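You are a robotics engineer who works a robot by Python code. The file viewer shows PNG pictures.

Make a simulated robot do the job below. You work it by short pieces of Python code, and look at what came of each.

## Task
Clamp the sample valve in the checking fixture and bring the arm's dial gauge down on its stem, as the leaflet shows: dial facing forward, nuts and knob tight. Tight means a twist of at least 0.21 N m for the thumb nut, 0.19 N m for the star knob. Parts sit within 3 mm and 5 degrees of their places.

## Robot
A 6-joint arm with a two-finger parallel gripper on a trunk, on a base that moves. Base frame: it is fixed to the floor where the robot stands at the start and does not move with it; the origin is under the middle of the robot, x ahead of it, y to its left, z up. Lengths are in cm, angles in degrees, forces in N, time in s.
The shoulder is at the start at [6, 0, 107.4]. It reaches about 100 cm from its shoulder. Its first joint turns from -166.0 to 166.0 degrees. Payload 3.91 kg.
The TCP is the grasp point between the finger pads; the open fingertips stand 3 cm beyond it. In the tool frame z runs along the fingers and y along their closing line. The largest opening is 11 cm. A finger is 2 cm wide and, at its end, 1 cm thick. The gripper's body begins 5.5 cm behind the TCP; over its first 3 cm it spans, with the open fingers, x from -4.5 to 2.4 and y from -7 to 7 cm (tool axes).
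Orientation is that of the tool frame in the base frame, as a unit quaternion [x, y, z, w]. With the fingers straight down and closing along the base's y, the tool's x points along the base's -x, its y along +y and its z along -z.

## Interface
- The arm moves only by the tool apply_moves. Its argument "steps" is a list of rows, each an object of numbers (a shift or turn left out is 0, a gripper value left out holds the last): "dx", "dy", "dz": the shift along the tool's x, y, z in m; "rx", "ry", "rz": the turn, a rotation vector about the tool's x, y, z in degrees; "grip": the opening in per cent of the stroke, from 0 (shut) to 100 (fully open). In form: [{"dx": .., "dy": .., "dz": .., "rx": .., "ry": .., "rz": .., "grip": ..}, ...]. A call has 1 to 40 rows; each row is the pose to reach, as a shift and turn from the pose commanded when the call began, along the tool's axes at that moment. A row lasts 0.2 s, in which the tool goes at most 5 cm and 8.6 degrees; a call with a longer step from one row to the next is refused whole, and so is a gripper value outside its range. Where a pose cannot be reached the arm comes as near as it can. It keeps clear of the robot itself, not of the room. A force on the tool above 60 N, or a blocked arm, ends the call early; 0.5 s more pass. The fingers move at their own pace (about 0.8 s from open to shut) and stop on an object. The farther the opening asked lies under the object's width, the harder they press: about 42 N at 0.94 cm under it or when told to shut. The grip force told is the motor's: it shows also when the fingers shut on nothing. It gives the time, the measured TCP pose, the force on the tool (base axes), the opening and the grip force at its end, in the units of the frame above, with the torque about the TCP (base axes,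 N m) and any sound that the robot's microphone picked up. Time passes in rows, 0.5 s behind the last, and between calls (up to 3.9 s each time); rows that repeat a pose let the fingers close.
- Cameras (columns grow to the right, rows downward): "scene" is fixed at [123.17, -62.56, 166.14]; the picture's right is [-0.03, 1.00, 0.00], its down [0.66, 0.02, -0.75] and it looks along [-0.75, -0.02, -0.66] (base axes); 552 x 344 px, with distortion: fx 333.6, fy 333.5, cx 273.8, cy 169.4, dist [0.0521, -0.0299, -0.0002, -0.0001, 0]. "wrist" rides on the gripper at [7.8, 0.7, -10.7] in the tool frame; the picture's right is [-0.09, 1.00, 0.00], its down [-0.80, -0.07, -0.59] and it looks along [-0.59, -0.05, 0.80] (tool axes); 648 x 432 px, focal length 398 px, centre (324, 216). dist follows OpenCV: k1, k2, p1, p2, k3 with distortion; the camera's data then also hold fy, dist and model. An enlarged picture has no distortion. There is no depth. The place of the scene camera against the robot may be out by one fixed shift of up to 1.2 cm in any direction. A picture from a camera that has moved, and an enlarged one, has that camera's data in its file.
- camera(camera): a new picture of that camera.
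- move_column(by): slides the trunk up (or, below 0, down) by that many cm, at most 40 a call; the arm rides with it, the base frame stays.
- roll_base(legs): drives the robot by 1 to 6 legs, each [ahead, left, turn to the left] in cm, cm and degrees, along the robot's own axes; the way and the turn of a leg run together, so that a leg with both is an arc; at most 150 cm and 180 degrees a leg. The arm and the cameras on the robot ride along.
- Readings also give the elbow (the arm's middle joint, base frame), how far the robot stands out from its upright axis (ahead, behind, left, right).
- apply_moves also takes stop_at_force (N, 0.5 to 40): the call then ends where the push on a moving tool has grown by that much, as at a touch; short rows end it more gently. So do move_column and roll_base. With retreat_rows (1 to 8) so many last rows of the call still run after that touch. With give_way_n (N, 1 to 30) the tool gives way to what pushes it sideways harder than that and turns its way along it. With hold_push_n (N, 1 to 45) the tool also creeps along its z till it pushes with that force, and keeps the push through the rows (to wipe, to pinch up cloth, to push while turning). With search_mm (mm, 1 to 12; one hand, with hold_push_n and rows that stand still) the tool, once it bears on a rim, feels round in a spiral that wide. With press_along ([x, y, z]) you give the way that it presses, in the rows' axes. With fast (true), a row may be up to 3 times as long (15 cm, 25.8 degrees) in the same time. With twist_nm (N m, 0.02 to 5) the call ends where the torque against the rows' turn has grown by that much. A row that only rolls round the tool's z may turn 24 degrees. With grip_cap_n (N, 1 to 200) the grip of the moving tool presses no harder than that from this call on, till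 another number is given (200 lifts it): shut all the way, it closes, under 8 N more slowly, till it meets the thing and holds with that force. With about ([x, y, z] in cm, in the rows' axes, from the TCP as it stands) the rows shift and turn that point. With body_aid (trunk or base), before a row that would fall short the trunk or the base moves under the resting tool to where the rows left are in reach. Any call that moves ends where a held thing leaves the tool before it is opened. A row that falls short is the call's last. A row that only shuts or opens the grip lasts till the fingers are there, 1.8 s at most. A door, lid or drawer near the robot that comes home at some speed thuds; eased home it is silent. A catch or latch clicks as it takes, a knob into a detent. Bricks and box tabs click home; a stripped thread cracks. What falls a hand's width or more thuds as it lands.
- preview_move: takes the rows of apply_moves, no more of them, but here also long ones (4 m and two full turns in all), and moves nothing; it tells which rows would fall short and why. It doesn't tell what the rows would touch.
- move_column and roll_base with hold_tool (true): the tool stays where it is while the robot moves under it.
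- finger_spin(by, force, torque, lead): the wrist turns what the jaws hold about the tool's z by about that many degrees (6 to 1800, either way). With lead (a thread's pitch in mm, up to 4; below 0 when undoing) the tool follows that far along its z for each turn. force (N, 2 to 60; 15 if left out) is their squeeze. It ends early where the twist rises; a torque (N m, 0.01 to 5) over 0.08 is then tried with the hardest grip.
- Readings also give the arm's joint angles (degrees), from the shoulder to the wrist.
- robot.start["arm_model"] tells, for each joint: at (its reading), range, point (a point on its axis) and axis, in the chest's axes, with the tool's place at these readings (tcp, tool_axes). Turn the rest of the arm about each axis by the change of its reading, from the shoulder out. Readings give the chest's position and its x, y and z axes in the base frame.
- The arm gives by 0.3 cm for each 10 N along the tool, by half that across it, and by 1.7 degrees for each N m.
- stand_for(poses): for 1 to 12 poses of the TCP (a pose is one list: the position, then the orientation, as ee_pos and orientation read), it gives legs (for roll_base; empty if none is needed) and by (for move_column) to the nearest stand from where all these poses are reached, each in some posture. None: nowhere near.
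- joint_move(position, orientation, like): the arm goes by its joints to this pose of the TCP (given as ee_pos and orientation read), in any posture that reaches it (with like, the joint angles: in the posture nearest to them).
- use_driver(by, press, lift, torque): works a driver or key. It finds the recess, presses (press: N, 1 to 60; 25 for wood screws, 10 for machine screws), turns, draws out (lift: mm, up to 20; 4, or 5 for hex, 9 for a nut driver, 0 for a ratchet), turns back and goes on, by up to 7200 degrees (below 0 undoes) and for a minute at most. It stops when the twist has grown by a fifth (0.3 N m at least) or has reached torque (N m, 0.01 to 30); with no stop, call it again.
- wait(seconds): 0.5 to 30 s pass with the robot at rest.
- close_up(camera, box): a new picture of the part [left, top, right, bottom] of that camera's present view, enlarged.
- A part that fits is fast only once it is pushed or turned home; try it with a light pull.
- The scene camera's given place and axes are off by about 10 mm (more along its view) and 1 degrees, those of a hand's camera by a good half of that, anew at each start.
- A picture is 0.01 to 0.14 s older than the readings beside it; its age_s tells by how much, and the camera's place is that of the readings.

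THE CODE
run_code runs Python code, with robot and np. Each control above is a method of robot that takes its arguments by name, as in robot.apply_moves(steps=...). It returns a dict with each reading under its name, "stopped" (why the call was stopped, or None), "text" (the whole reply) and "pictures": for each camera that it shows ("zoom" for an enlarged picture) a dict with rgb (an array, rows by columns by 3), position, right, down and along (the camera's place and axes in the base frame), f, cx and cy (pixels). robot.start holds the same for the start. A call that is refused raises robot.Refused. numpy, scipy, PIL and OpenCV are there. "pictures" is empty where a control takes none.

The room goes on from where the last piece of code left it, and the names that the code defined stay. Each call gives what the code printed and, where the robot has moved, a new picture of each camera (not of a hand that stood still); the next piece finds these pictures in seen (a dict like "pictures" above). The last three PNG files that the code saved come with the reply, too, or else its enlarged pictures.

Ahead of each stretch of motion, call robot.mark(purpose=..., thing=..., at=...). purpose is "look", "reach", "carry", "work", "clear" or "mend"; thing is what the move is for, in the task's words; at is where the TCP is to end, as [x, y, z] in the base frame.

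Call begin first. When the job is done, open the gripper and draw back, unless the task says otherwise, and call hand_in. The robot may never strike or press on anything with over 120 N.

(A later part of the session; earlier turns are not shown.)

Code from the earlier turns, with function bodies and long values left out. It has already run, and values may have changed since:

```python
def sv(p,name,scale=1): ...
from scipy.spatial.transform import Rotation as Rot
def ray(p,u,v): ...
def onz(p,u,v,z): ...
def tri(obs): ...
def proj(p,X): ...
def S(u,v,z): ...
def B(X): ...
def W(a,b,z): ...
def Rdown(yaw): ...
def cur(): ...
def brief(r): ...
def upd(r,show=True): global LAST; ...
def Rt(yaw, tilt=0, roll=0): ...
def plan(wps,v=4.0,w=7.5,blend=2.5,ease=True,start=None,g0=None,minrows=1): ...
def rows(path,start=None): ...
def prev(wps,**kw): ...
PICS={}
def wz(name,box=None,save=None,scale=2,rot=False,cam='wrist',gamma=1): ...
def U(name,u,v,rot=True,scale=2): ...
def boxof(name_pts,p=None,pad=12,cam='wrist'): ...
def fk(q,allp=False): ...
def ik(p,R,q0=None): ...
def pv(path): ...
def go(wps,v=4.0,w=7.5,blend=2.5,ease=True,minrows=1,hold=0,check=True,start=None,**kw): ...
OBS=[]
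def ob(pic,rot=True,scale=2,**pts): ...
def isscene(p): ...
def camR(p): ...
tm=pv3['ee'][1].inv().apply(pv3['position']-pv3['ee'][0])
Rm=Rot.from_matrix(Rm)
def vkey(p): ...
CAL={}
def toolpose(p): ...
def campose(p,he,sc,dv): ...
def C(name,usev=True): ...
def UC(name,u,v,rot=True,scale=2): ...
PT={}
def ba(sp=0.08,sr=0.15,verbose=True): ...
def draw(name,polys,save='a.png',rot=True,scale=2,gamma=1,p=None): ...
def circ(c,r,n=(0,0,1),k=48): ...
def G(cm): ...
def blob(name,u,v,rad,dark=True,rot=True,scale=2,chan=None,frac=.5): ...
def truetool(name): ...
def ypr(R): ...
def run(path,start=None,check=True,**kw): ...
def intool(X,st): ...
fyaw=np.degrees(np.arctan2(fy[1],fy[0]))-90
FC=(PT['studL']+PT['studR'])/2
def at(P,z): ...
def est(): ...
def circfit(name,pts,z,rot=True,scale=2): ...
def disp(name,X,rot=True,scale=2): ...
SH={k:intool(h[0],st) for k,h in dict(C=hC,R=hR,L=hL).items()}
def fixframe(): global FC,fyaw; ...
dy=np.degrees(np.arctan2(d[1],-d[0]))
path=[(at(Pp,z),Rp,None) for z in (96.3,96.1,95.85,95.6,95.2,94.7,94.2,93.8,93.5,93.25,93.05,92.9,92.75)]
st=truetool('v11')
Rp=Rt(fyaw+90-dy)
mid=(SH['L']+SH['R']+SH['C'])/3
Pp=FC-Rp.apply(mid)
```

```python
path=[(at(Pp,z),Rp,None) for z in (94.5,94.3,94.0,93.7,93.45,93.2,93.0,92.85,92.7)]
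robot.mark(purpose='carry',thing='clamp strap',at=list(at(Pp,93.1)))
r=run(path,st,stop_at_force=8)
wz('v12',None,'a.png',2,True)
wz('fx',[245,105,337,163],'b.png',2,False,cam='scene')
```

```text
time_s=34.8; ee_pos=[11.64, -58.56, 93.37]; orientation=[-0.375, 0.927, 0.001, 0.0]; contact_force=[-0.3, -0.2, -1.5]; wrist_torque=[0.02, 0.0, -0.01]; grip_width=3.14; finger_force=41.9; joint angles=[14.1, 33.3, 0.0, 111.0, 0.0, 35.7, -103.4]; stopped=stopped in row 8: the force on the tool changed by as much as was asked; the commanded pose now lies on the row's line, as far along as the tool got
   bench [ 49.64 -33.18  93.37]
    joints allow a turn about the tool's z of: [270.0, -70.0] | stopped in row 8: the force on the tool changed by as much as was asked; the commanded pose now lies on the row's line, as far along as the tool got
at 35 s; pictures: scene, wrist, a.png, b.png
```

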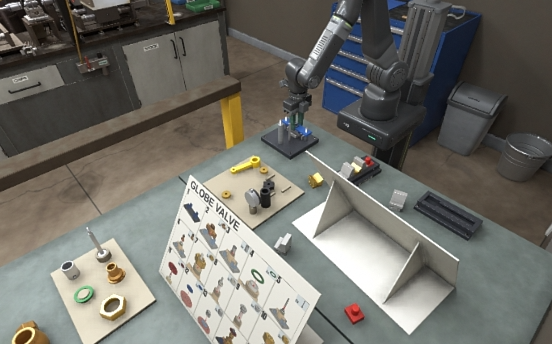

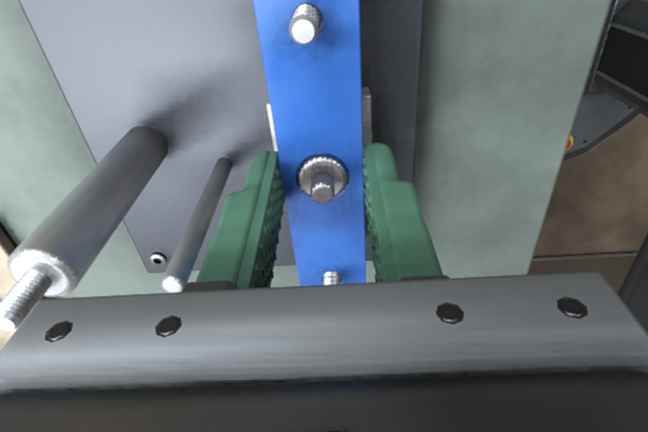

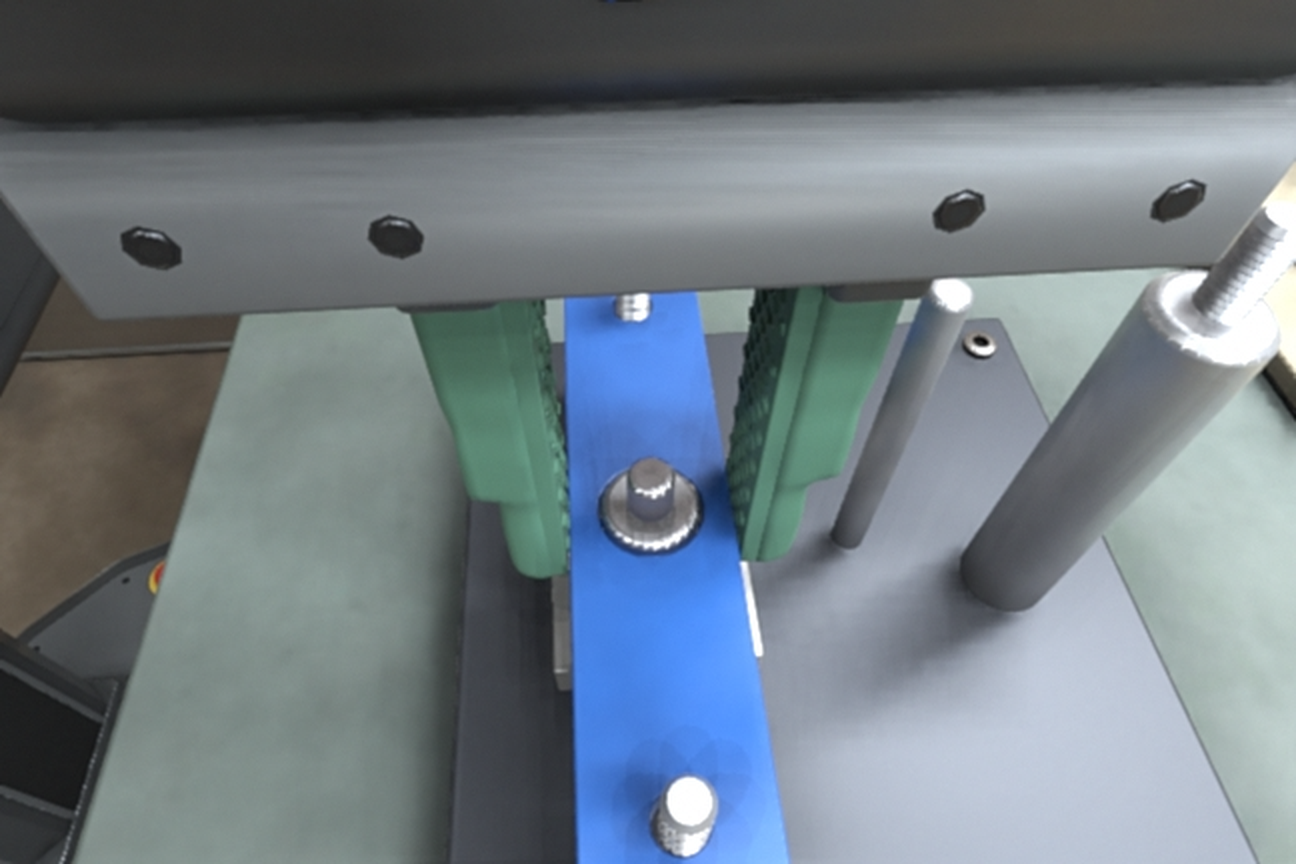

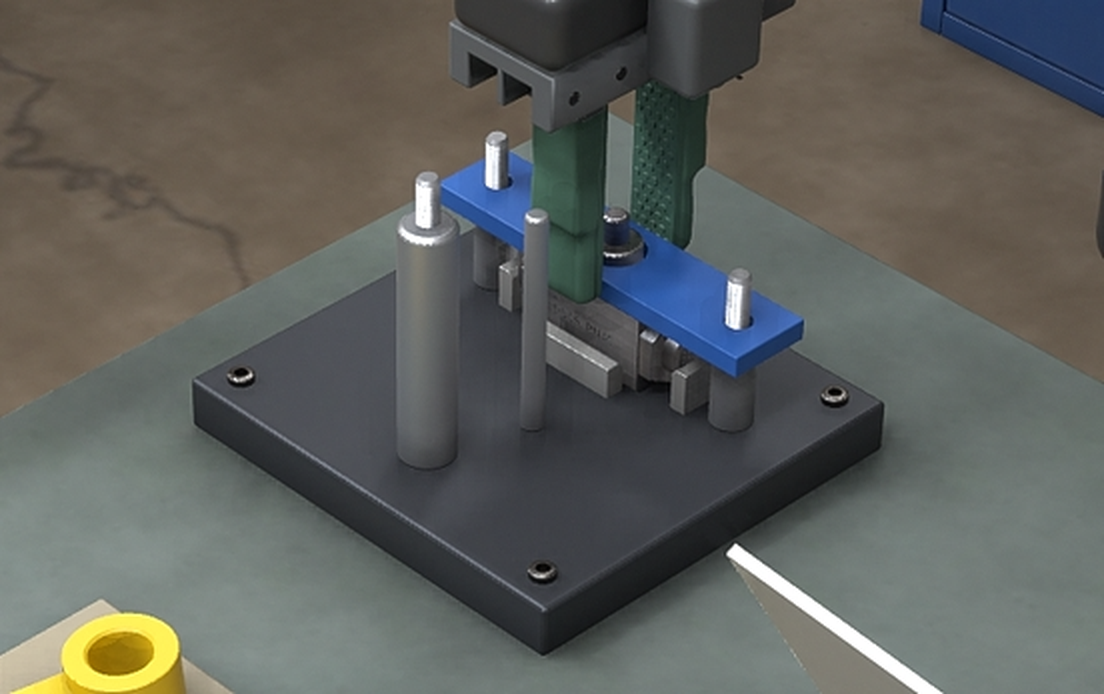

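```python
st=est()
robot.mark(purpose='clear',thing='clamp strap',at=list(at(st[0],97)))
r=run([(st[0],st[1],G(4.5))],st)
N=PT['nut1']; Rn=Rt(44.5)
robot.mark(purpose='reach',thing='thumb nut',at=list(at(N,89.45)))
path=plan([(at(st[0],101.5),st[1]),(W(62,-28.5,101.5),Rn),(at(N,97),None),(at(N,93),None)],start=st,blend=3)
r=run(path,st)
wz('v13',None,'a.png',2,True)
wz('v13a',[245,90,405,200],'b.png',2,True)
wz('fx',[245,105,337,163],'c.png',2,False,cam='scene')
# thread pitch from the post's picture
p=C('v11c'); g=p['rgb'].astype(float).mean(2); c=PT['post']; tc=p['position']-c; tc[2]=0; tc/=np.linalg.norm(tc)
from scipy.ndimage import map_coordinates
zs=np.arange(-1.5,-0.2,0.005); uv=np.array([proj(p,c+tc*0.4+[0,0,z]) for z in zs]); s=map_coordinates(g,[uv[:,1],uv[:,0]],order=1); s-=np.polyval(np.polyfit(zs,s,3),zs)
ps=np.arange(0.08,0.4,0.001); a=[abs((s*np.exp(2j*np.pi*zs/q)).sum()) for q in ps]; print('pitch',ps[np.argmax(a)])
```

```text
time_s=35.6; ee_pos=[11.6, -58.6, 93.36]; orientation=[-0.375, 0.927, 0.001, 0.001]; contact_force=[-0.2, 0.6, 0.1]; wrist_torque=[-0.04, 0.02, -0.01]; grip_width=4.53; finger_force=0.2; joint angles=[14.2, 33.4, 0.0, 110.9, 0.0, 35.8, -103.6]; stopped=None
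   bench [ 49.64 -33.23  93.36]
    mean force: [-0.24, 0.39, 0.23] | joints allow a turn about the tool's z of: [270.0, -70.0]
time_s=38.5; ee_pos=[33.97, -70.57, 93.04]; orientation=[-0.379, 0.925, 0.001, 0.0]; contact_force=[0.1, 0.2, -0.2]; wrist_torque=[0.01, -0.01, -0.02]; grip_width=4.53; finger_force=0.1; joint angles=[1.1, 52.0, 0.0, 71.8, 0.0, 56.1, -91.0]; stopped=None
   bench [ 73.92 -25.88  93.04]
    joints allow a turn about the tool's z of: [260.0, -80.0]
pitch 0.12500000000000006
at 38 s; pictures: scene, wrist, a.png, b.png, c.png
```

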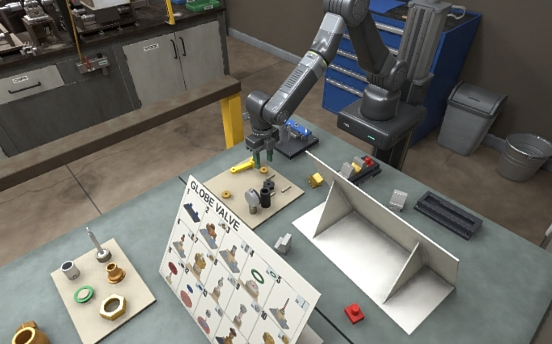

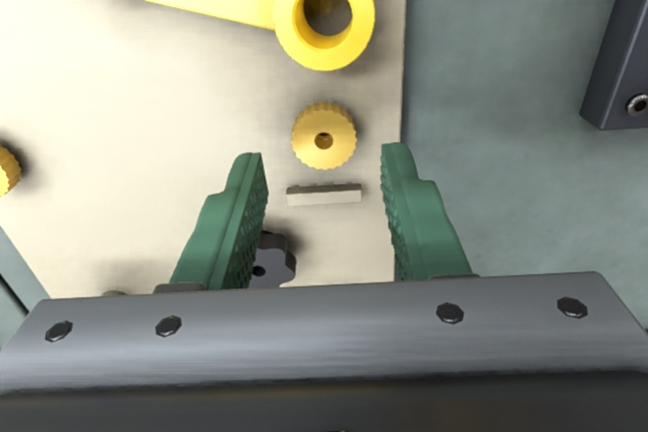

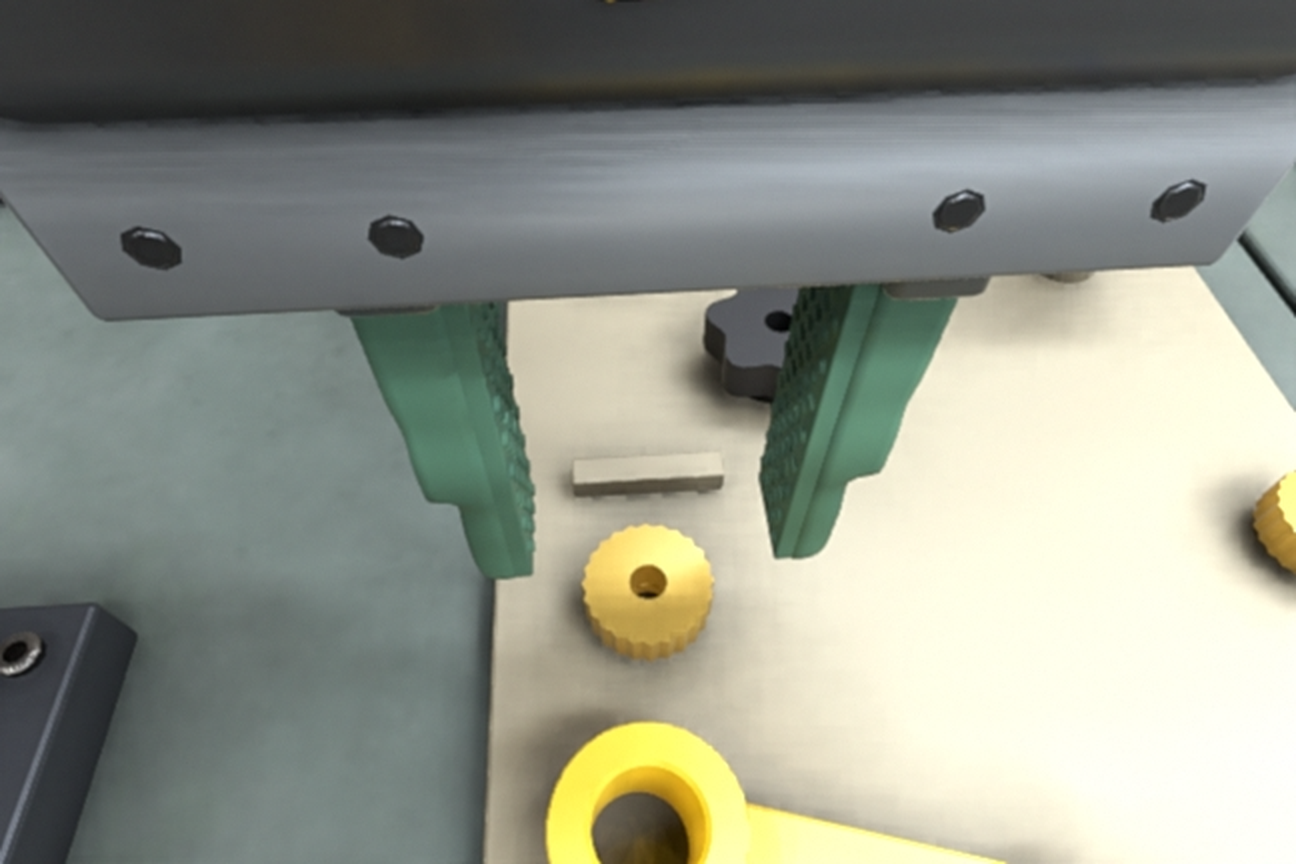

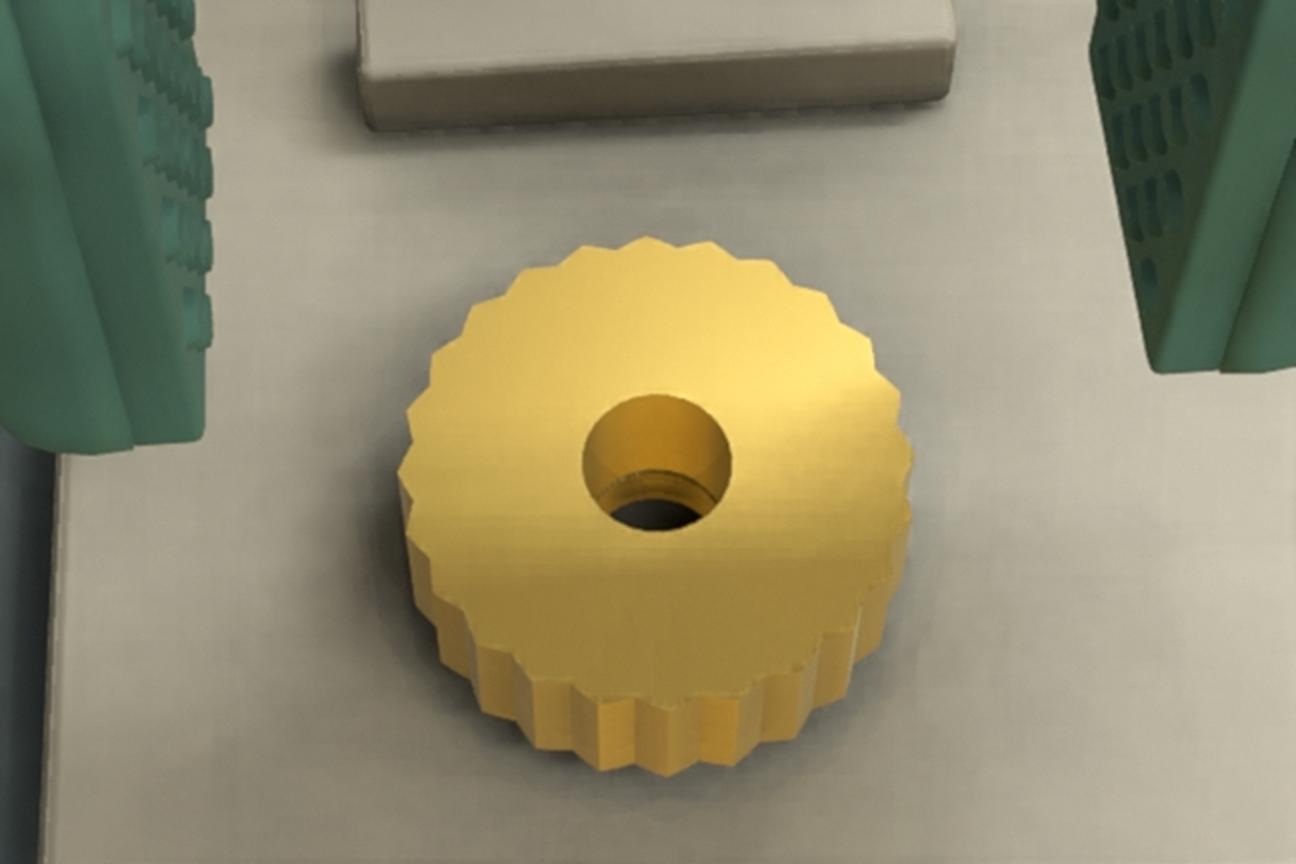

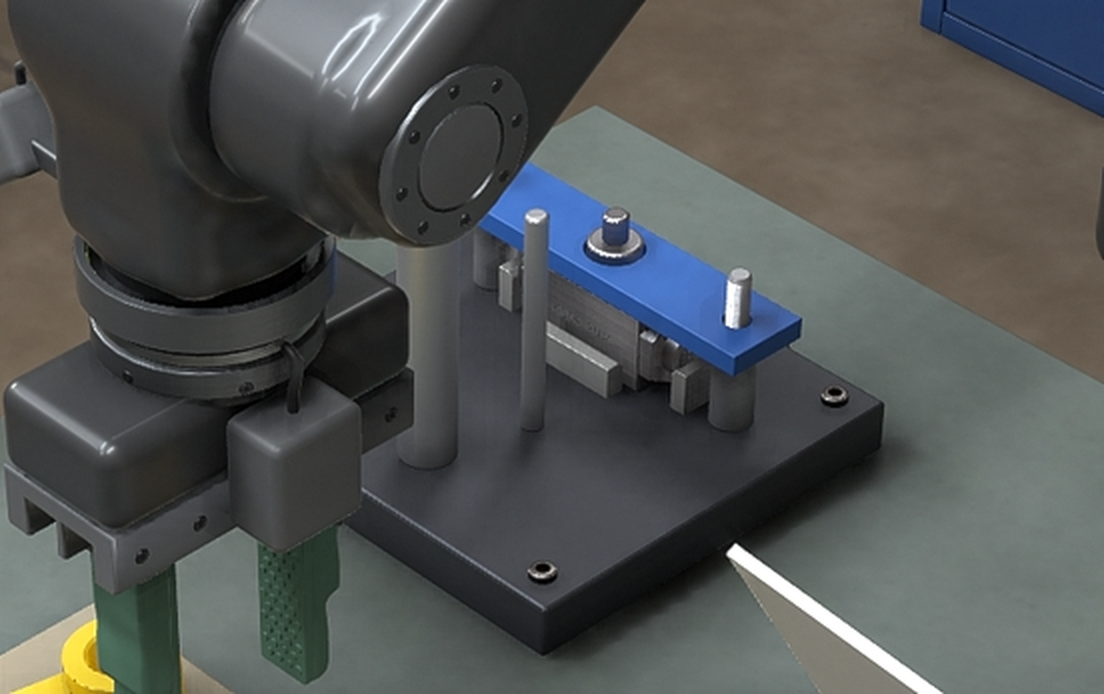

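```python
wz('v13b',[560,50,648,150],'b.png',2,True); wz('v13c',[215,225,323,297],'c.png',2,True)
print(blob('v13b',*disp('v13b',PT['sBL']),75),blob('v13c',*disp('v13c',PT['knob']),110))
ob('v13a',nut1=(657,463)); ob('v13',sBL=(19,653),knob=(778,321))
ba(verbose=False); fixframe(); print(CAL['he'])
st=truetool('v13'); print('tool',B(st[0]),ypr(st[1]),'cam',B(toolpose(PICS['v13'])[0]))
N=PT['nut1']; print(B(N),B(onz(*UC('v13a',657,463),N[2])))
c=circfit('v13a',[(398,473),(647,236),(914,457),(668,708),(472,306),(828,293)],N[2]); print(B(c[0]),c[1])
for z in (86.3,86.4,86.5): print(z,B(onz(*UC('v13a',667,777),z)),B(onz(*UC('v13a',668,708),N[2])))
Pg=at(N,89.42); Rg=Rt(44.5)
path=plan([(Pg+[0,0,2],Rg),(Pg,Rg)],v=2.0,start=st)+[(Pg,Rg,0)]
robot.mark(purpose='reach',thing='thumb nut',at=list(Pg))
r=run(path,st)
wz('v14',None,'a.png',2,True)
wz('v14a',[245,120,405,230],'b.png',2,True)
```

```text
((68.3, 378.8), array([ 74.11, 119.43])) ((776.1, 310.2), array([135.64, 160.06]))
[ 0.11  0.13 -0.43  0.19 -0.11 -0.6 ]
tool [ 73.89 -25.8   93.12] [44.54 -0.09 -0.07] cam [ 73.79 -25.73  93.09]
[ 73.88 -25.86  87.5 ] [ 73.88 -25.86  87.5 ]
[ 73.88 -25.84  87.5 ] 1.4941144336093348
86.3 [ 73.82 -27.28  86.3 ] [ 73.81 -27.33  87.5 ]
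86.4 [ 73.81 -27.32  86.4 ] [ 73.81 -27.33  87.5 ]
86.5 [ 73.81 -27.35  86.5 ] [ 73.81 -27.33  87.5 ]
time_s=40.5; ee_pos=[33.98, -70.79, 89.26]; orientation=[-0.378, 0.926, 0.0, 0.004]; contact_force=[0.1, 0.3, 0.2]; wrist_torque=[-0.01, -0.01, 0.05]; grip_width=2.81; finger_force=42.0; joint angles=[1.3, 55.4, 0.0, 72.2, 0.5, 52.1, -91.5]; stopped=None
   bench [ 74.08 -26.03  89.26]
    joints allow a turn about the tool's z of: [260.0, -80.0]
at 41 s; pictures: scene, wrist, c.png, a.png, b.png
```

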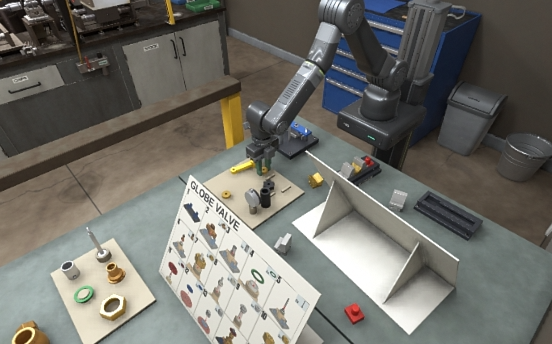

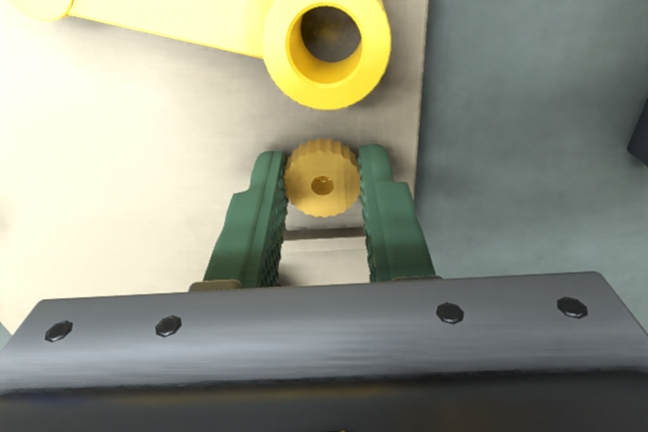

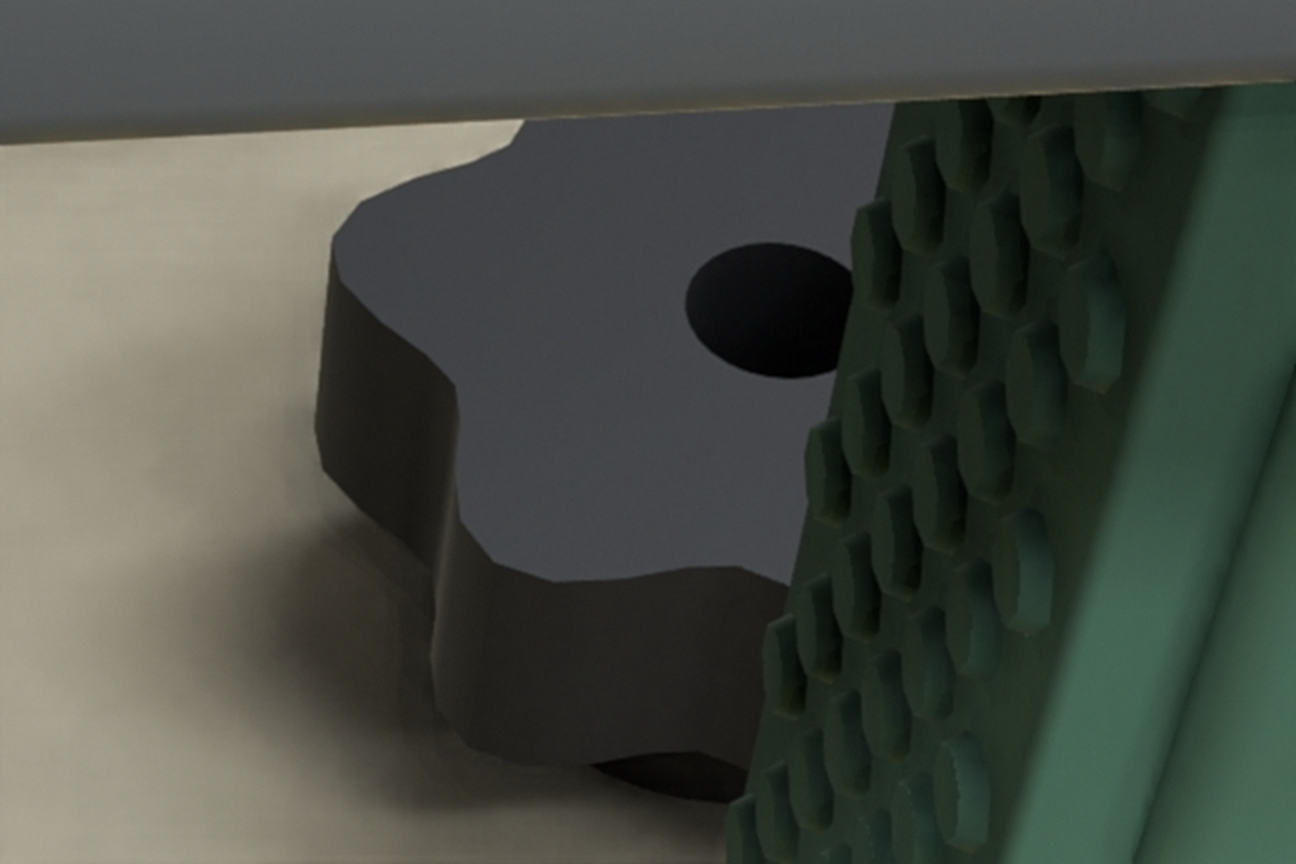

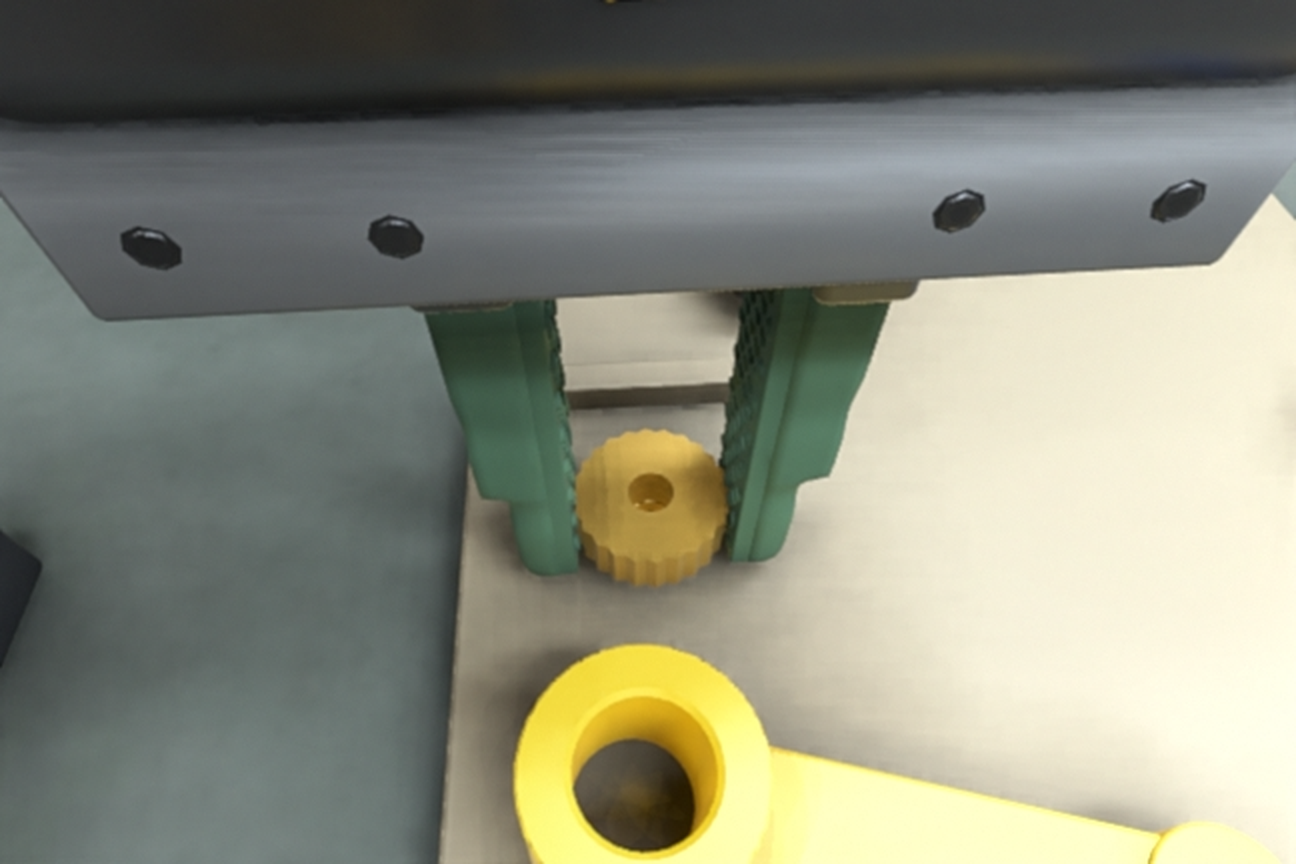

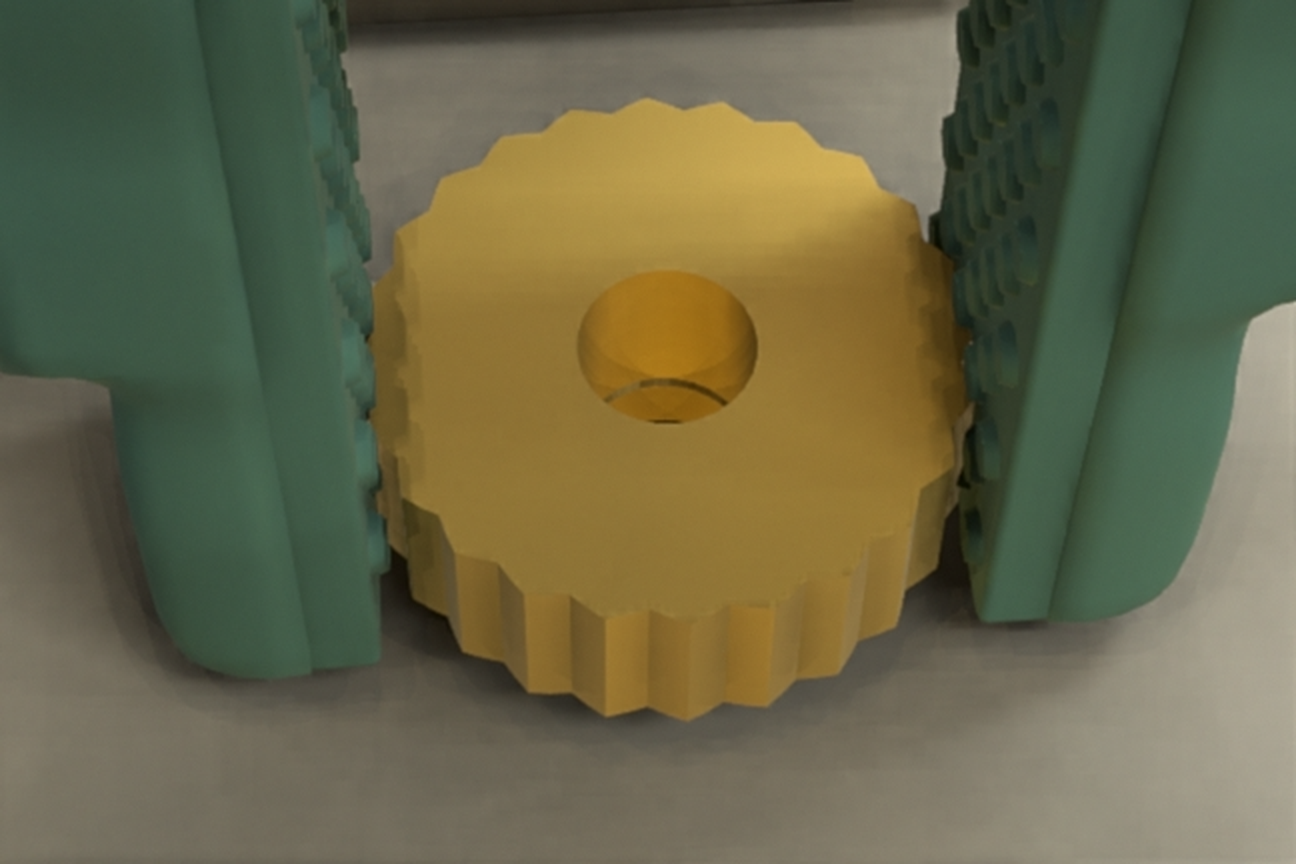

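```python
def toolcam(name):
    p=dict(PICS[name]); R=(Rm*Rot.from_rotvec(CAL['he'][3:],degrees=True)).as_matrix(); p.update(position=tm+CAL['he'][:3],right=R[:,0],down=R[:,1],along=R[:,2]); return p
def tplane(name,u,v,z): _,a,b=U(name,u,v); return onz(toolcam(name),a,b,z)
def tcirc(name,pts,z):
    X=np.array([tplane(name,u,v,z) for u,v in pts]); A=np.c_[2*X[:,:2],np.ones(len(X))]; s=np.linalg.lstsq(A,(X[:,:2]**2).sum(1),rcond=None)[0]
    rad=np.sqrt(s[2]+s[:2]@s[:2]); return np.r_[s[:2],z],rad,np.hypot(*(X[:,:2]-s[:2]).T)-rad
tips=[(646,98),(722,102),(797,122),(861,155),(570,111),(499,137),(441,178),(396,232),(689,615),(607,614),(771,604),(528,595),(459,554)]
np.set_printoptions(precision=3)
for z in (1.7,1.8,1.9,2.0): print(tcirc('v14a',tips,z)[:2],tplane('v14a',668,346,z))
print(tcirc('v14a',tips,1.8)[2])
c=circfit('v14',[(513,780),(645,643),(772,772),(560,678),(735,683)],PT['armB'][2]);print(B(c[0]),c[1],B(PT['armB']))
print(B(toolpose(PICS['v14'])[0]),ypr(toolpose(PICS['v14'])[1]),ypr(cur()[1]))
np.set_printoptions(precision=2)
```

```text
(array([0.076, 0.014, 1.7  ]), np.float64(1.4656954490708425)) [0.093 0.003 1.7  ]
(array([0.013, 0.008, 1.8  ]), np.float64(1.477218453704336)) [ 0.031 -0.004  1.8  ]
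(array([-0.049,  0.002,  1.9  ]), np.float64(1.4887414583378291)) [-0.031 -0.01   1.9  ]
(array([-0.111, -0.005,  2.   ]), np.float64(1.5002644629713227)) [-0.094 -0.016  2.   ]
[-0.005 -0.003  0.005  0.014 -0.011  0.002  0.001 -0.003 -0.021 -0.004 -0.002  0.016  0.012]
[ 73.433 -31.065  88.742] 1.7779106688706836 [ 73.377 -31.089  88.742]
[ 74.002 -25.828  89.372] [44.603  0.399 -0.411] [44.412  0.424 -0.173]
at 41 s; pictures: none, as the robot has not moved
```

```python
NH=np.array([-0.05,0.0,1.92])
st=est(); Rp=Rt(44.3); Pp=PT['studL']-Rp.apply(NH)
robot.mark(purpose='carry',thing='thumb nut',at=list(at(Pp,96.0)))
path=plan([(at(st[0],93),st[1]),(W(62,-25.5,100),Rp),(at(Pp,100),None),(at(Pp,96.6),None)],start=st,blend=3)
r=run(path,st)
wz('v15',None,'a.png',2,True)
wz('v15a',[245,120,405,230],'b.png',2,True)
wz('fx',[245,105,337,163],'c.png',2,False,cam='scene')
```

```text
time_s=42.9; ee_pos=[15.56, -54.92, 96.74]; orientation=[-0.379, 0.925, 0.001, -0.004]; contact_force=[1.0, 0.4, 0.0]; wrist_torque=[0.0, -0.03, -0.02]; grip_width=2.81; finger_force=42.1; joint angles=[5.3, 27.1, 0.0, 112.8, -0.6, 40.3, -94.8]; stopped=None
   bench [ 49.84 -27.83  96.74]
    joints allow a turn about the tool's z of: [260.0, -70.0]
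at 43 s; pictures: scene, wrist, a.png, b.png, c.png
```

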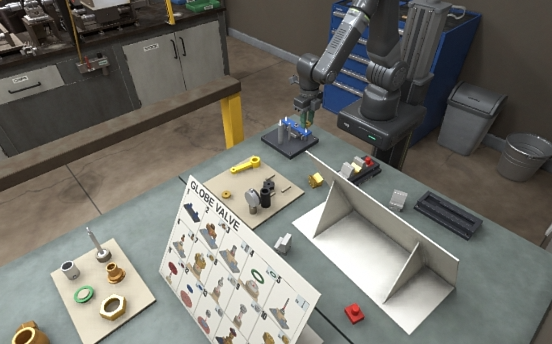

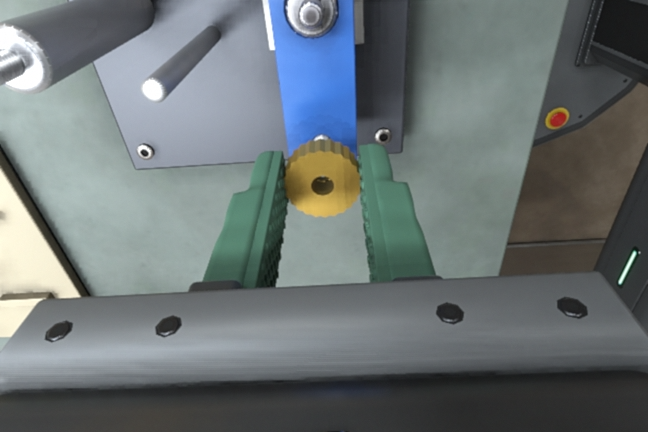

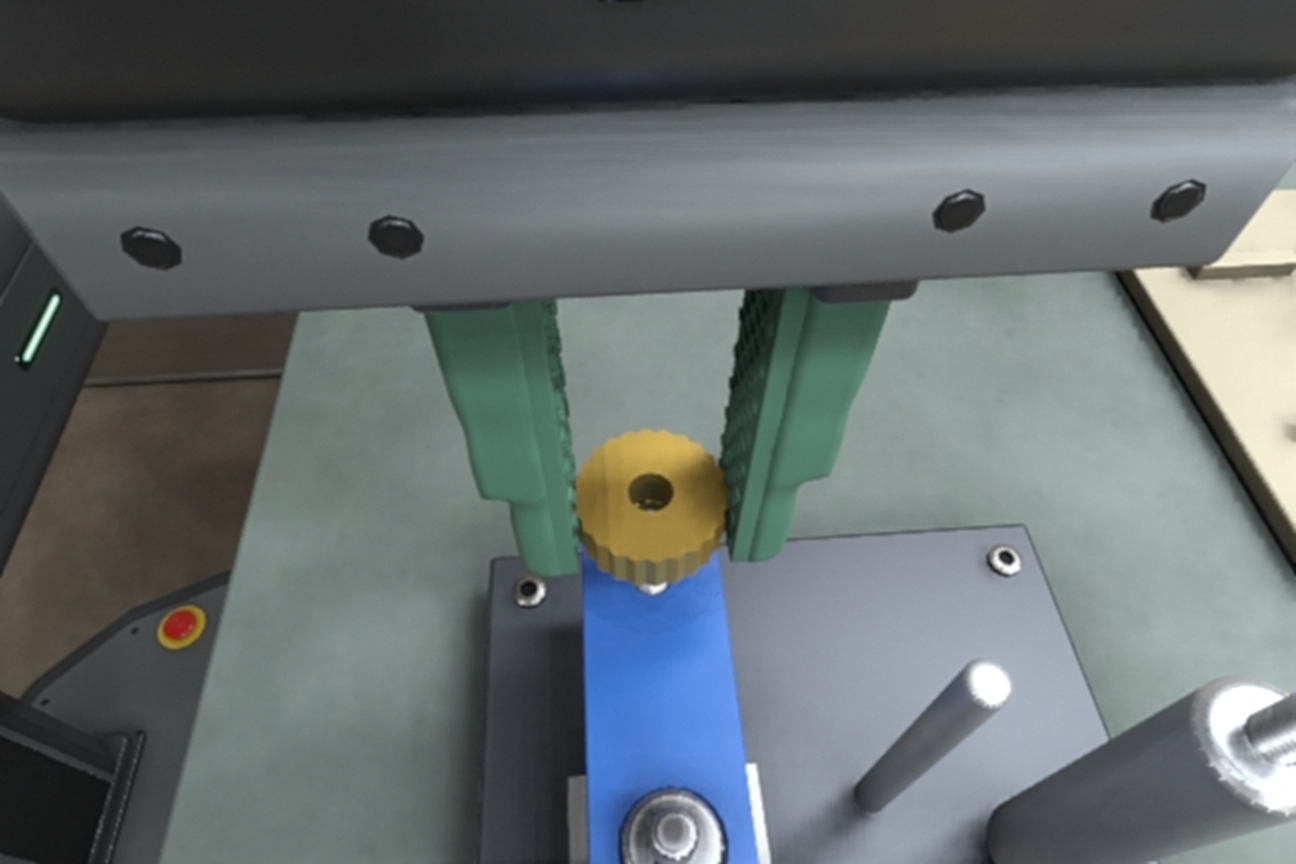

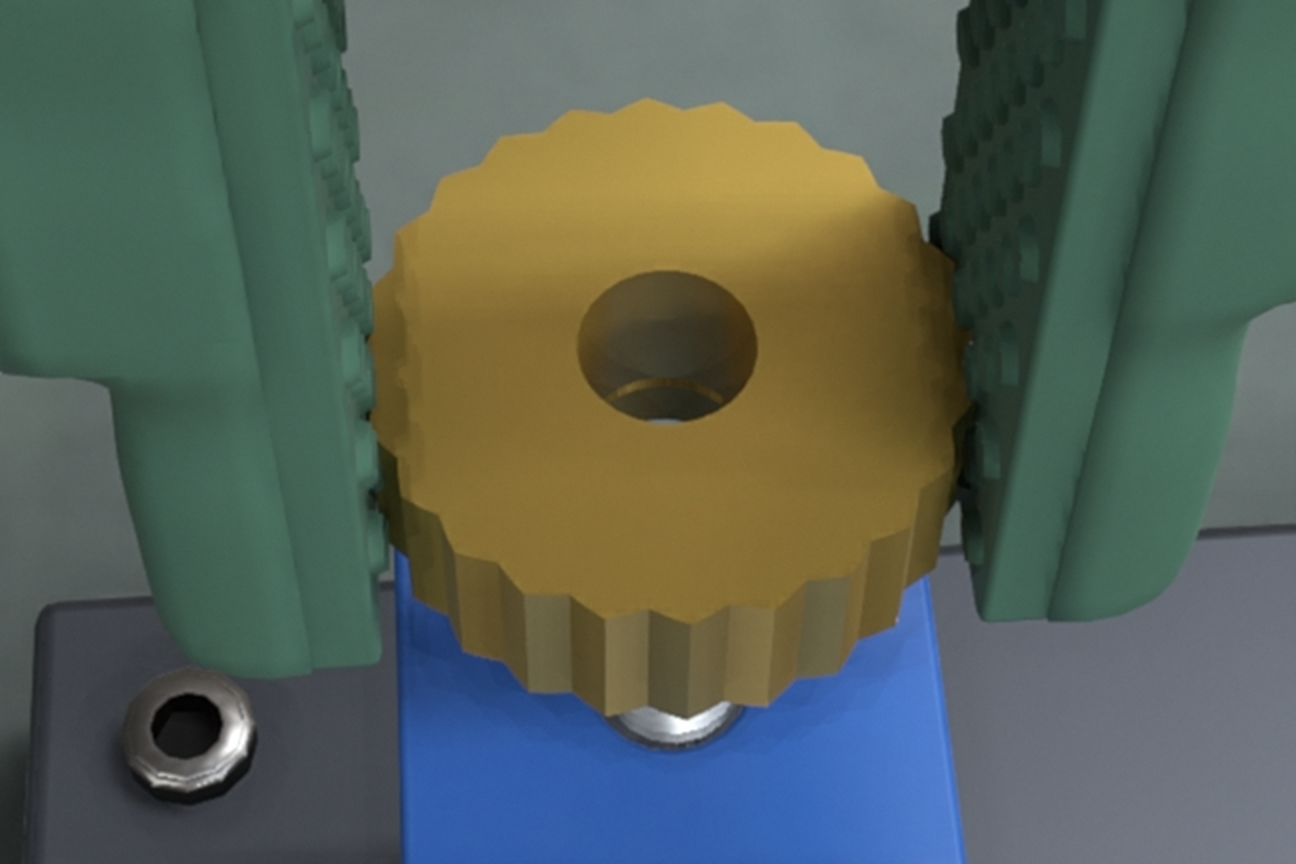

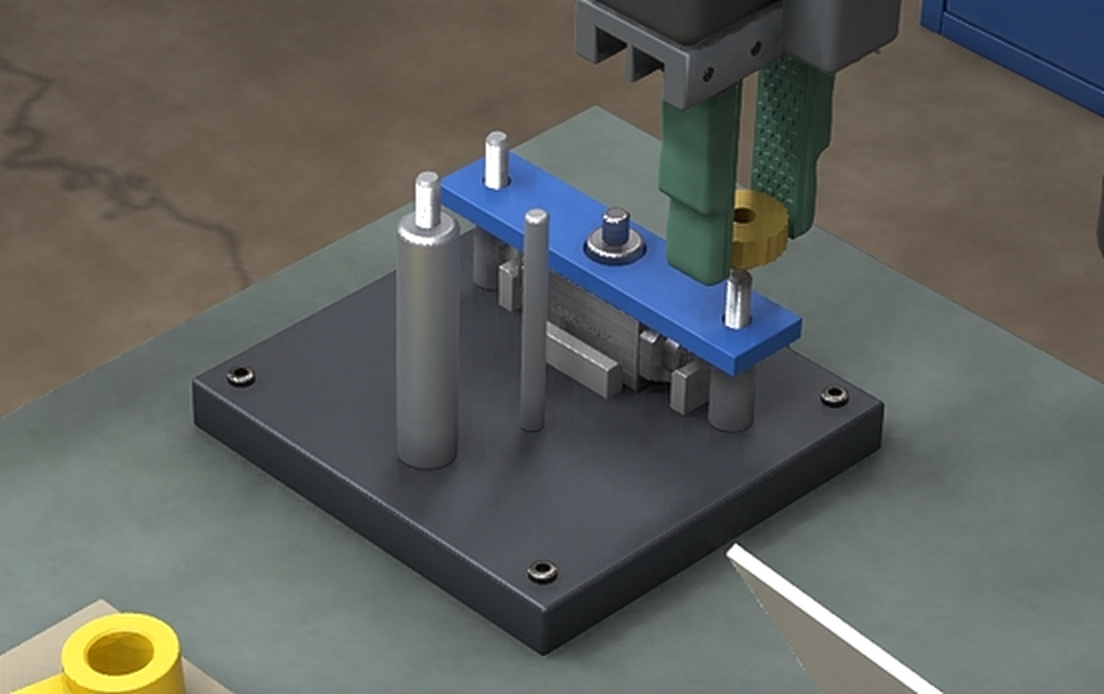

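```python
wz('v15b',[110,70,245,170],'b.png',2,True); wz('v15c',[260,0,368,72],'c.png',2,True)
s1=blob('v15b',*disp('v15b',PT['sBL']),50); s2=blob('v15b',*disp('v15b',PT['pin']),100,dark=False,frac=.3); print(s1,s2,disp('v15b',PT['sBL']),disp('v15b',PT['pin']))
```

```text
((930.8, 145.7), array([59.15, 80.52])) ((864.9, 692.8), array([131.8, 176.6])) (np.float64(941.0137078619946), np.float64(148.71261375149606)) (np.float64(884.0618494270911), np.float64(691.820125065208))
at 43 s; pictures: b.png, c.png
```

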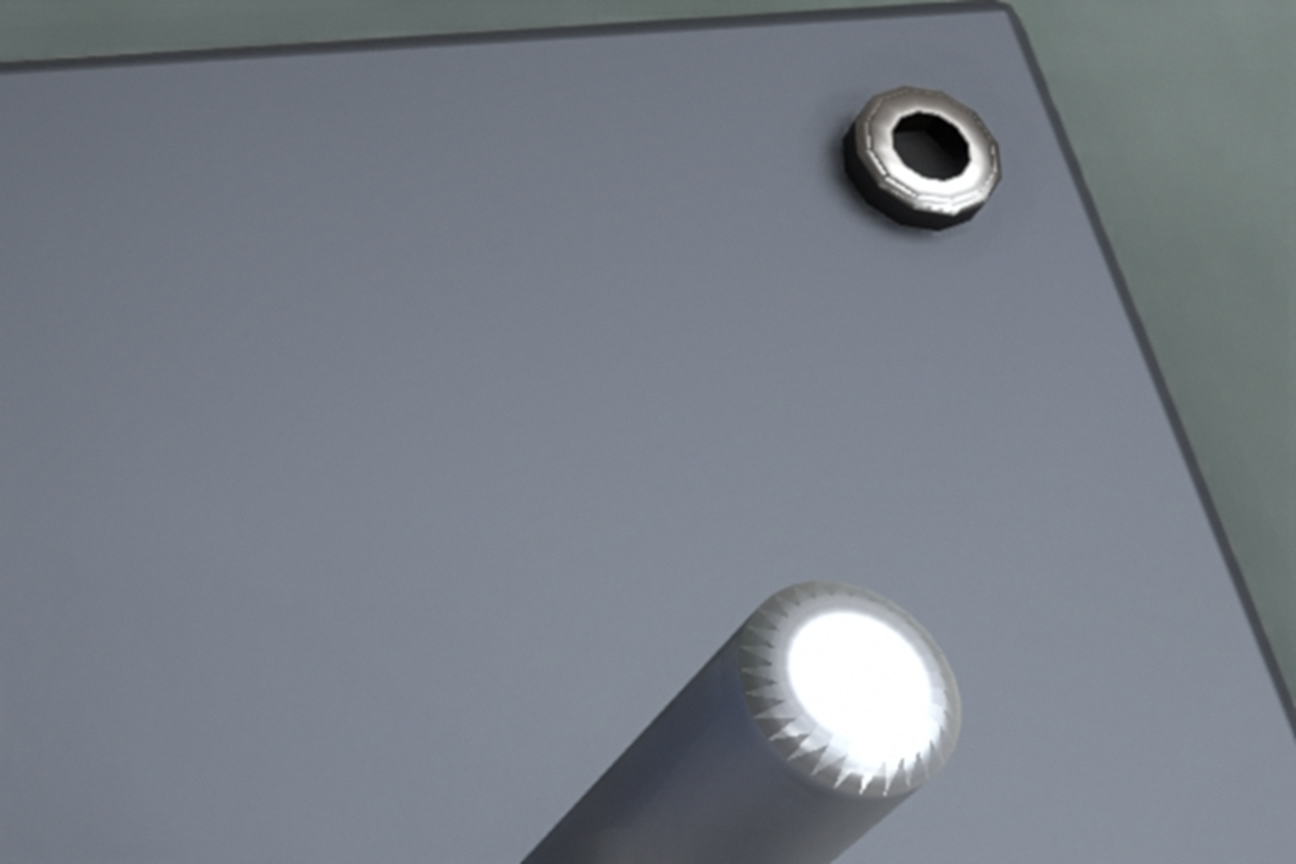

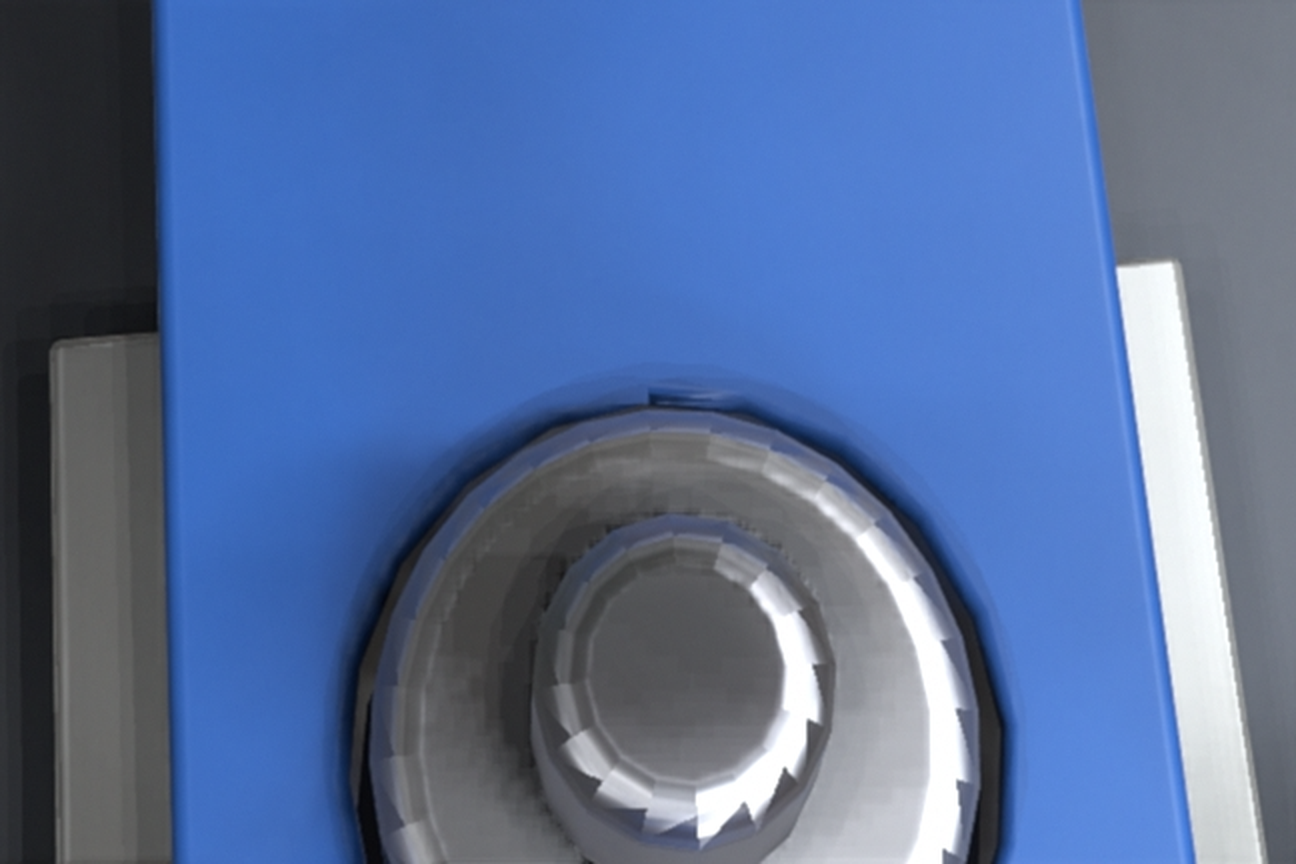

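```python
ob('v15b',sBL=(930.8,145.7),pin=(859,679)); ob('v15a',sFL=(186,726)); ob('v15c',stem3=(685,675)); ob('fx',False,stem3=(616,213)); PICS['fx15']=PICS['fx']; OBS[:]=[(('fx15',)+o[1:]) if o[0]=='fx' else o for o in OBS]
ba(); fixframe()
st=truetool('v15'); print('tool',B(st[0]),ypr(st[1]),'cam',B(toolpose(PICS['v15'])[0]),ypr(toolpose(PICS['v15'])[1]),ypr(cur()[1]))
for z in (1.9,2.0): print(tcirc('v15a',tips,z)[:2],tplane('v15a',668,346,z))
print('nut top',B(st[0]+st[1].apply(NH)),'stud',B(PT['studL']),'scene+wrist',B(tri([UC('fx15',744,215,False),UC('v15a',668,346)])[0]))
```

```text
he [ 0.12  0.13 -0.44  0.19 -0.11 -0.6 ] +- [0.04 0.04 0.07 0.09 0.08 0.08]
sc [-0.8  -1.07 -0.42 -0.64 -0.43 -0.19]
 view [ 20.05 -40.06 132.74] [ 0.02  0.02  0.01  0.   -0.09  0.07]
 view [ 29.78 -30.82 127.71] [ 0.   -0.01 -0.   -0.01  0.03  0.04]
 view [ 31.16 -30.95 125.85] [ 0.01  0.1  -0.03  0.09  0.01  0.01]
 view [ 48.92 -41.4  107.01] [ 0.08 -0.07 -0.01 -0.04 -0.04 -0.06]
 view [ 49.07 -41.13 104.64] [0.06 0.07 0.04 0.04 0.02 0.01]
 view [ 49.02 -40.97 105.16] [-0.12  0.04 -0.04 -0.04  0.04  0.02]
 view [ 40.19 -31.37 115.49] [-0.   -0.06 -0.01 -0.07  0.02  0.04]
 view [ 49.   -35.57 107.26] [-0.01 -0.07  0.03  0.03  0.    0.06]
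 view [ 23.27   4.86 127.88] [-0.04  0.   -0.03 -0.01  0.05 -0.08]
 view [ 73.04 -33.59 103.69] [ 0.02 -0.11  0.03 -0.02 -0.01  0.02]
 view [ 85.19 -36.03 104.97] [ 0.04  0.05  0.04  0.06  0.03 -0.09]
 view [ 85.25 -35.71  99.83] [-0.06 -0.06 -0.03 -0.02 -0.01 -0.01]
 view [ 67.04 -11.09 108.63] [ 0.07  0.12  0.02  0.06  0.   -0.05]
 view [ 66.9  -10.59 101.41] [-0.08  0.   -0.02  0.01  0.01 -0.03]
armB [ 73.37 -31.09  88.75] [0.05 0.05 0.09]
armS [ 81.5  -33.46  87.42] [0.05 0.05 0.09]
fwR [ 47.52 -35.24  86.94] [0.04 0.05 0.1 ]
gtop [ 88.56 -14.52  95.89] [0.07 0.08 0.1 ]
knob [ 78.14 -18.71  88.23] [0.04 0.05 0.08]
nut1 [ 73.88 -25.86  87.51] [0.04 0.05 0.08]
nut2 [ 90.79 -25.6   87.51] [0.06 0.07 0.08]
pin [ 54.72 -32.07  95.28] [0.04 0.04 0.08]
post [ 58.22 -33.43  97.58] [0.04 0.04 0.08]
rwF [ 48.68 -37.67  86.94] [0.04 0.05 0.11]
sBL [ 60.14 -26.27  87.24] [0.04 0.04 0.08]
sBR [ 59.9  -40.65  87.24] [0.05 0.05 0.08]
sFL [ 46.55 -26.05  87.24] [0.05 0.05 0.08]
sFR [ 46.31 -40.43  87.24] [0.05 0.05 0.08]
sleeve [ 83.76 -14.    92.44] [0.06 0.07 0.1 ]
stem [ 74.58 -11.91  91.36] [0.05 0.06 0.09]
stem2 [ 49.67 -33.32  92.34] [0.05 0.05 0.09]
stem3 [ 49.67 -33.3   92.35] [0.04 0.04 0.09]
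strapC [ 85.91 -28.    86.77] [0.05 0.06 0.09]
strapL [ 85.95 -22.42  86.77] [0.05 0.06 0.09]
strapR [ 85.92 -33.59  86.77] [0.06 0.06 0.09]
studL [ 49.81 -27.7   92.75] [0.05 0.04 0.08]
studR [ 49.62 -38.89  92.75] [0.04 0.04 0.08]
vBL [ 77.07 -10.89  89.25] [0.06 0.07 0.1 ]
vFL [ 72.25 -10.58  89.15] [0.05 0.06 0.09]
vFR [ 72.04 -12.99  89.15] [0.05 0.06 0.09]
rms 0.4344286242174503
  big ('v3z', 'fRfar') [1.89 1.44]
  big ('v3z', 'fRnear') [ 1.69 -0.  ]
tool [ 49.75 -27.82  96.65] [44.56 -0.37  0.19] cam [ 49.71 -27.77  96.62] [44.49 -0.39  0.17] [44.56 -0.38  0.28]
(array([-0.05,  0.  ,  1.9 ]), np.float64(1.490226183111191)) [-0.03 -0.01  1.9 ]
(array([-0.11, -0.  ,  2.  ]), np.float64(1.5017502350909)) [-0.09 -0.02  2.  ]
nut top [ 49.74 -27.79  94.73] stud [ 49.81 -27.7   92.75] scene+wrist [ 49.71 -27.83  94.86]
at 43 s; pictures: none, as the robot has not moved
```

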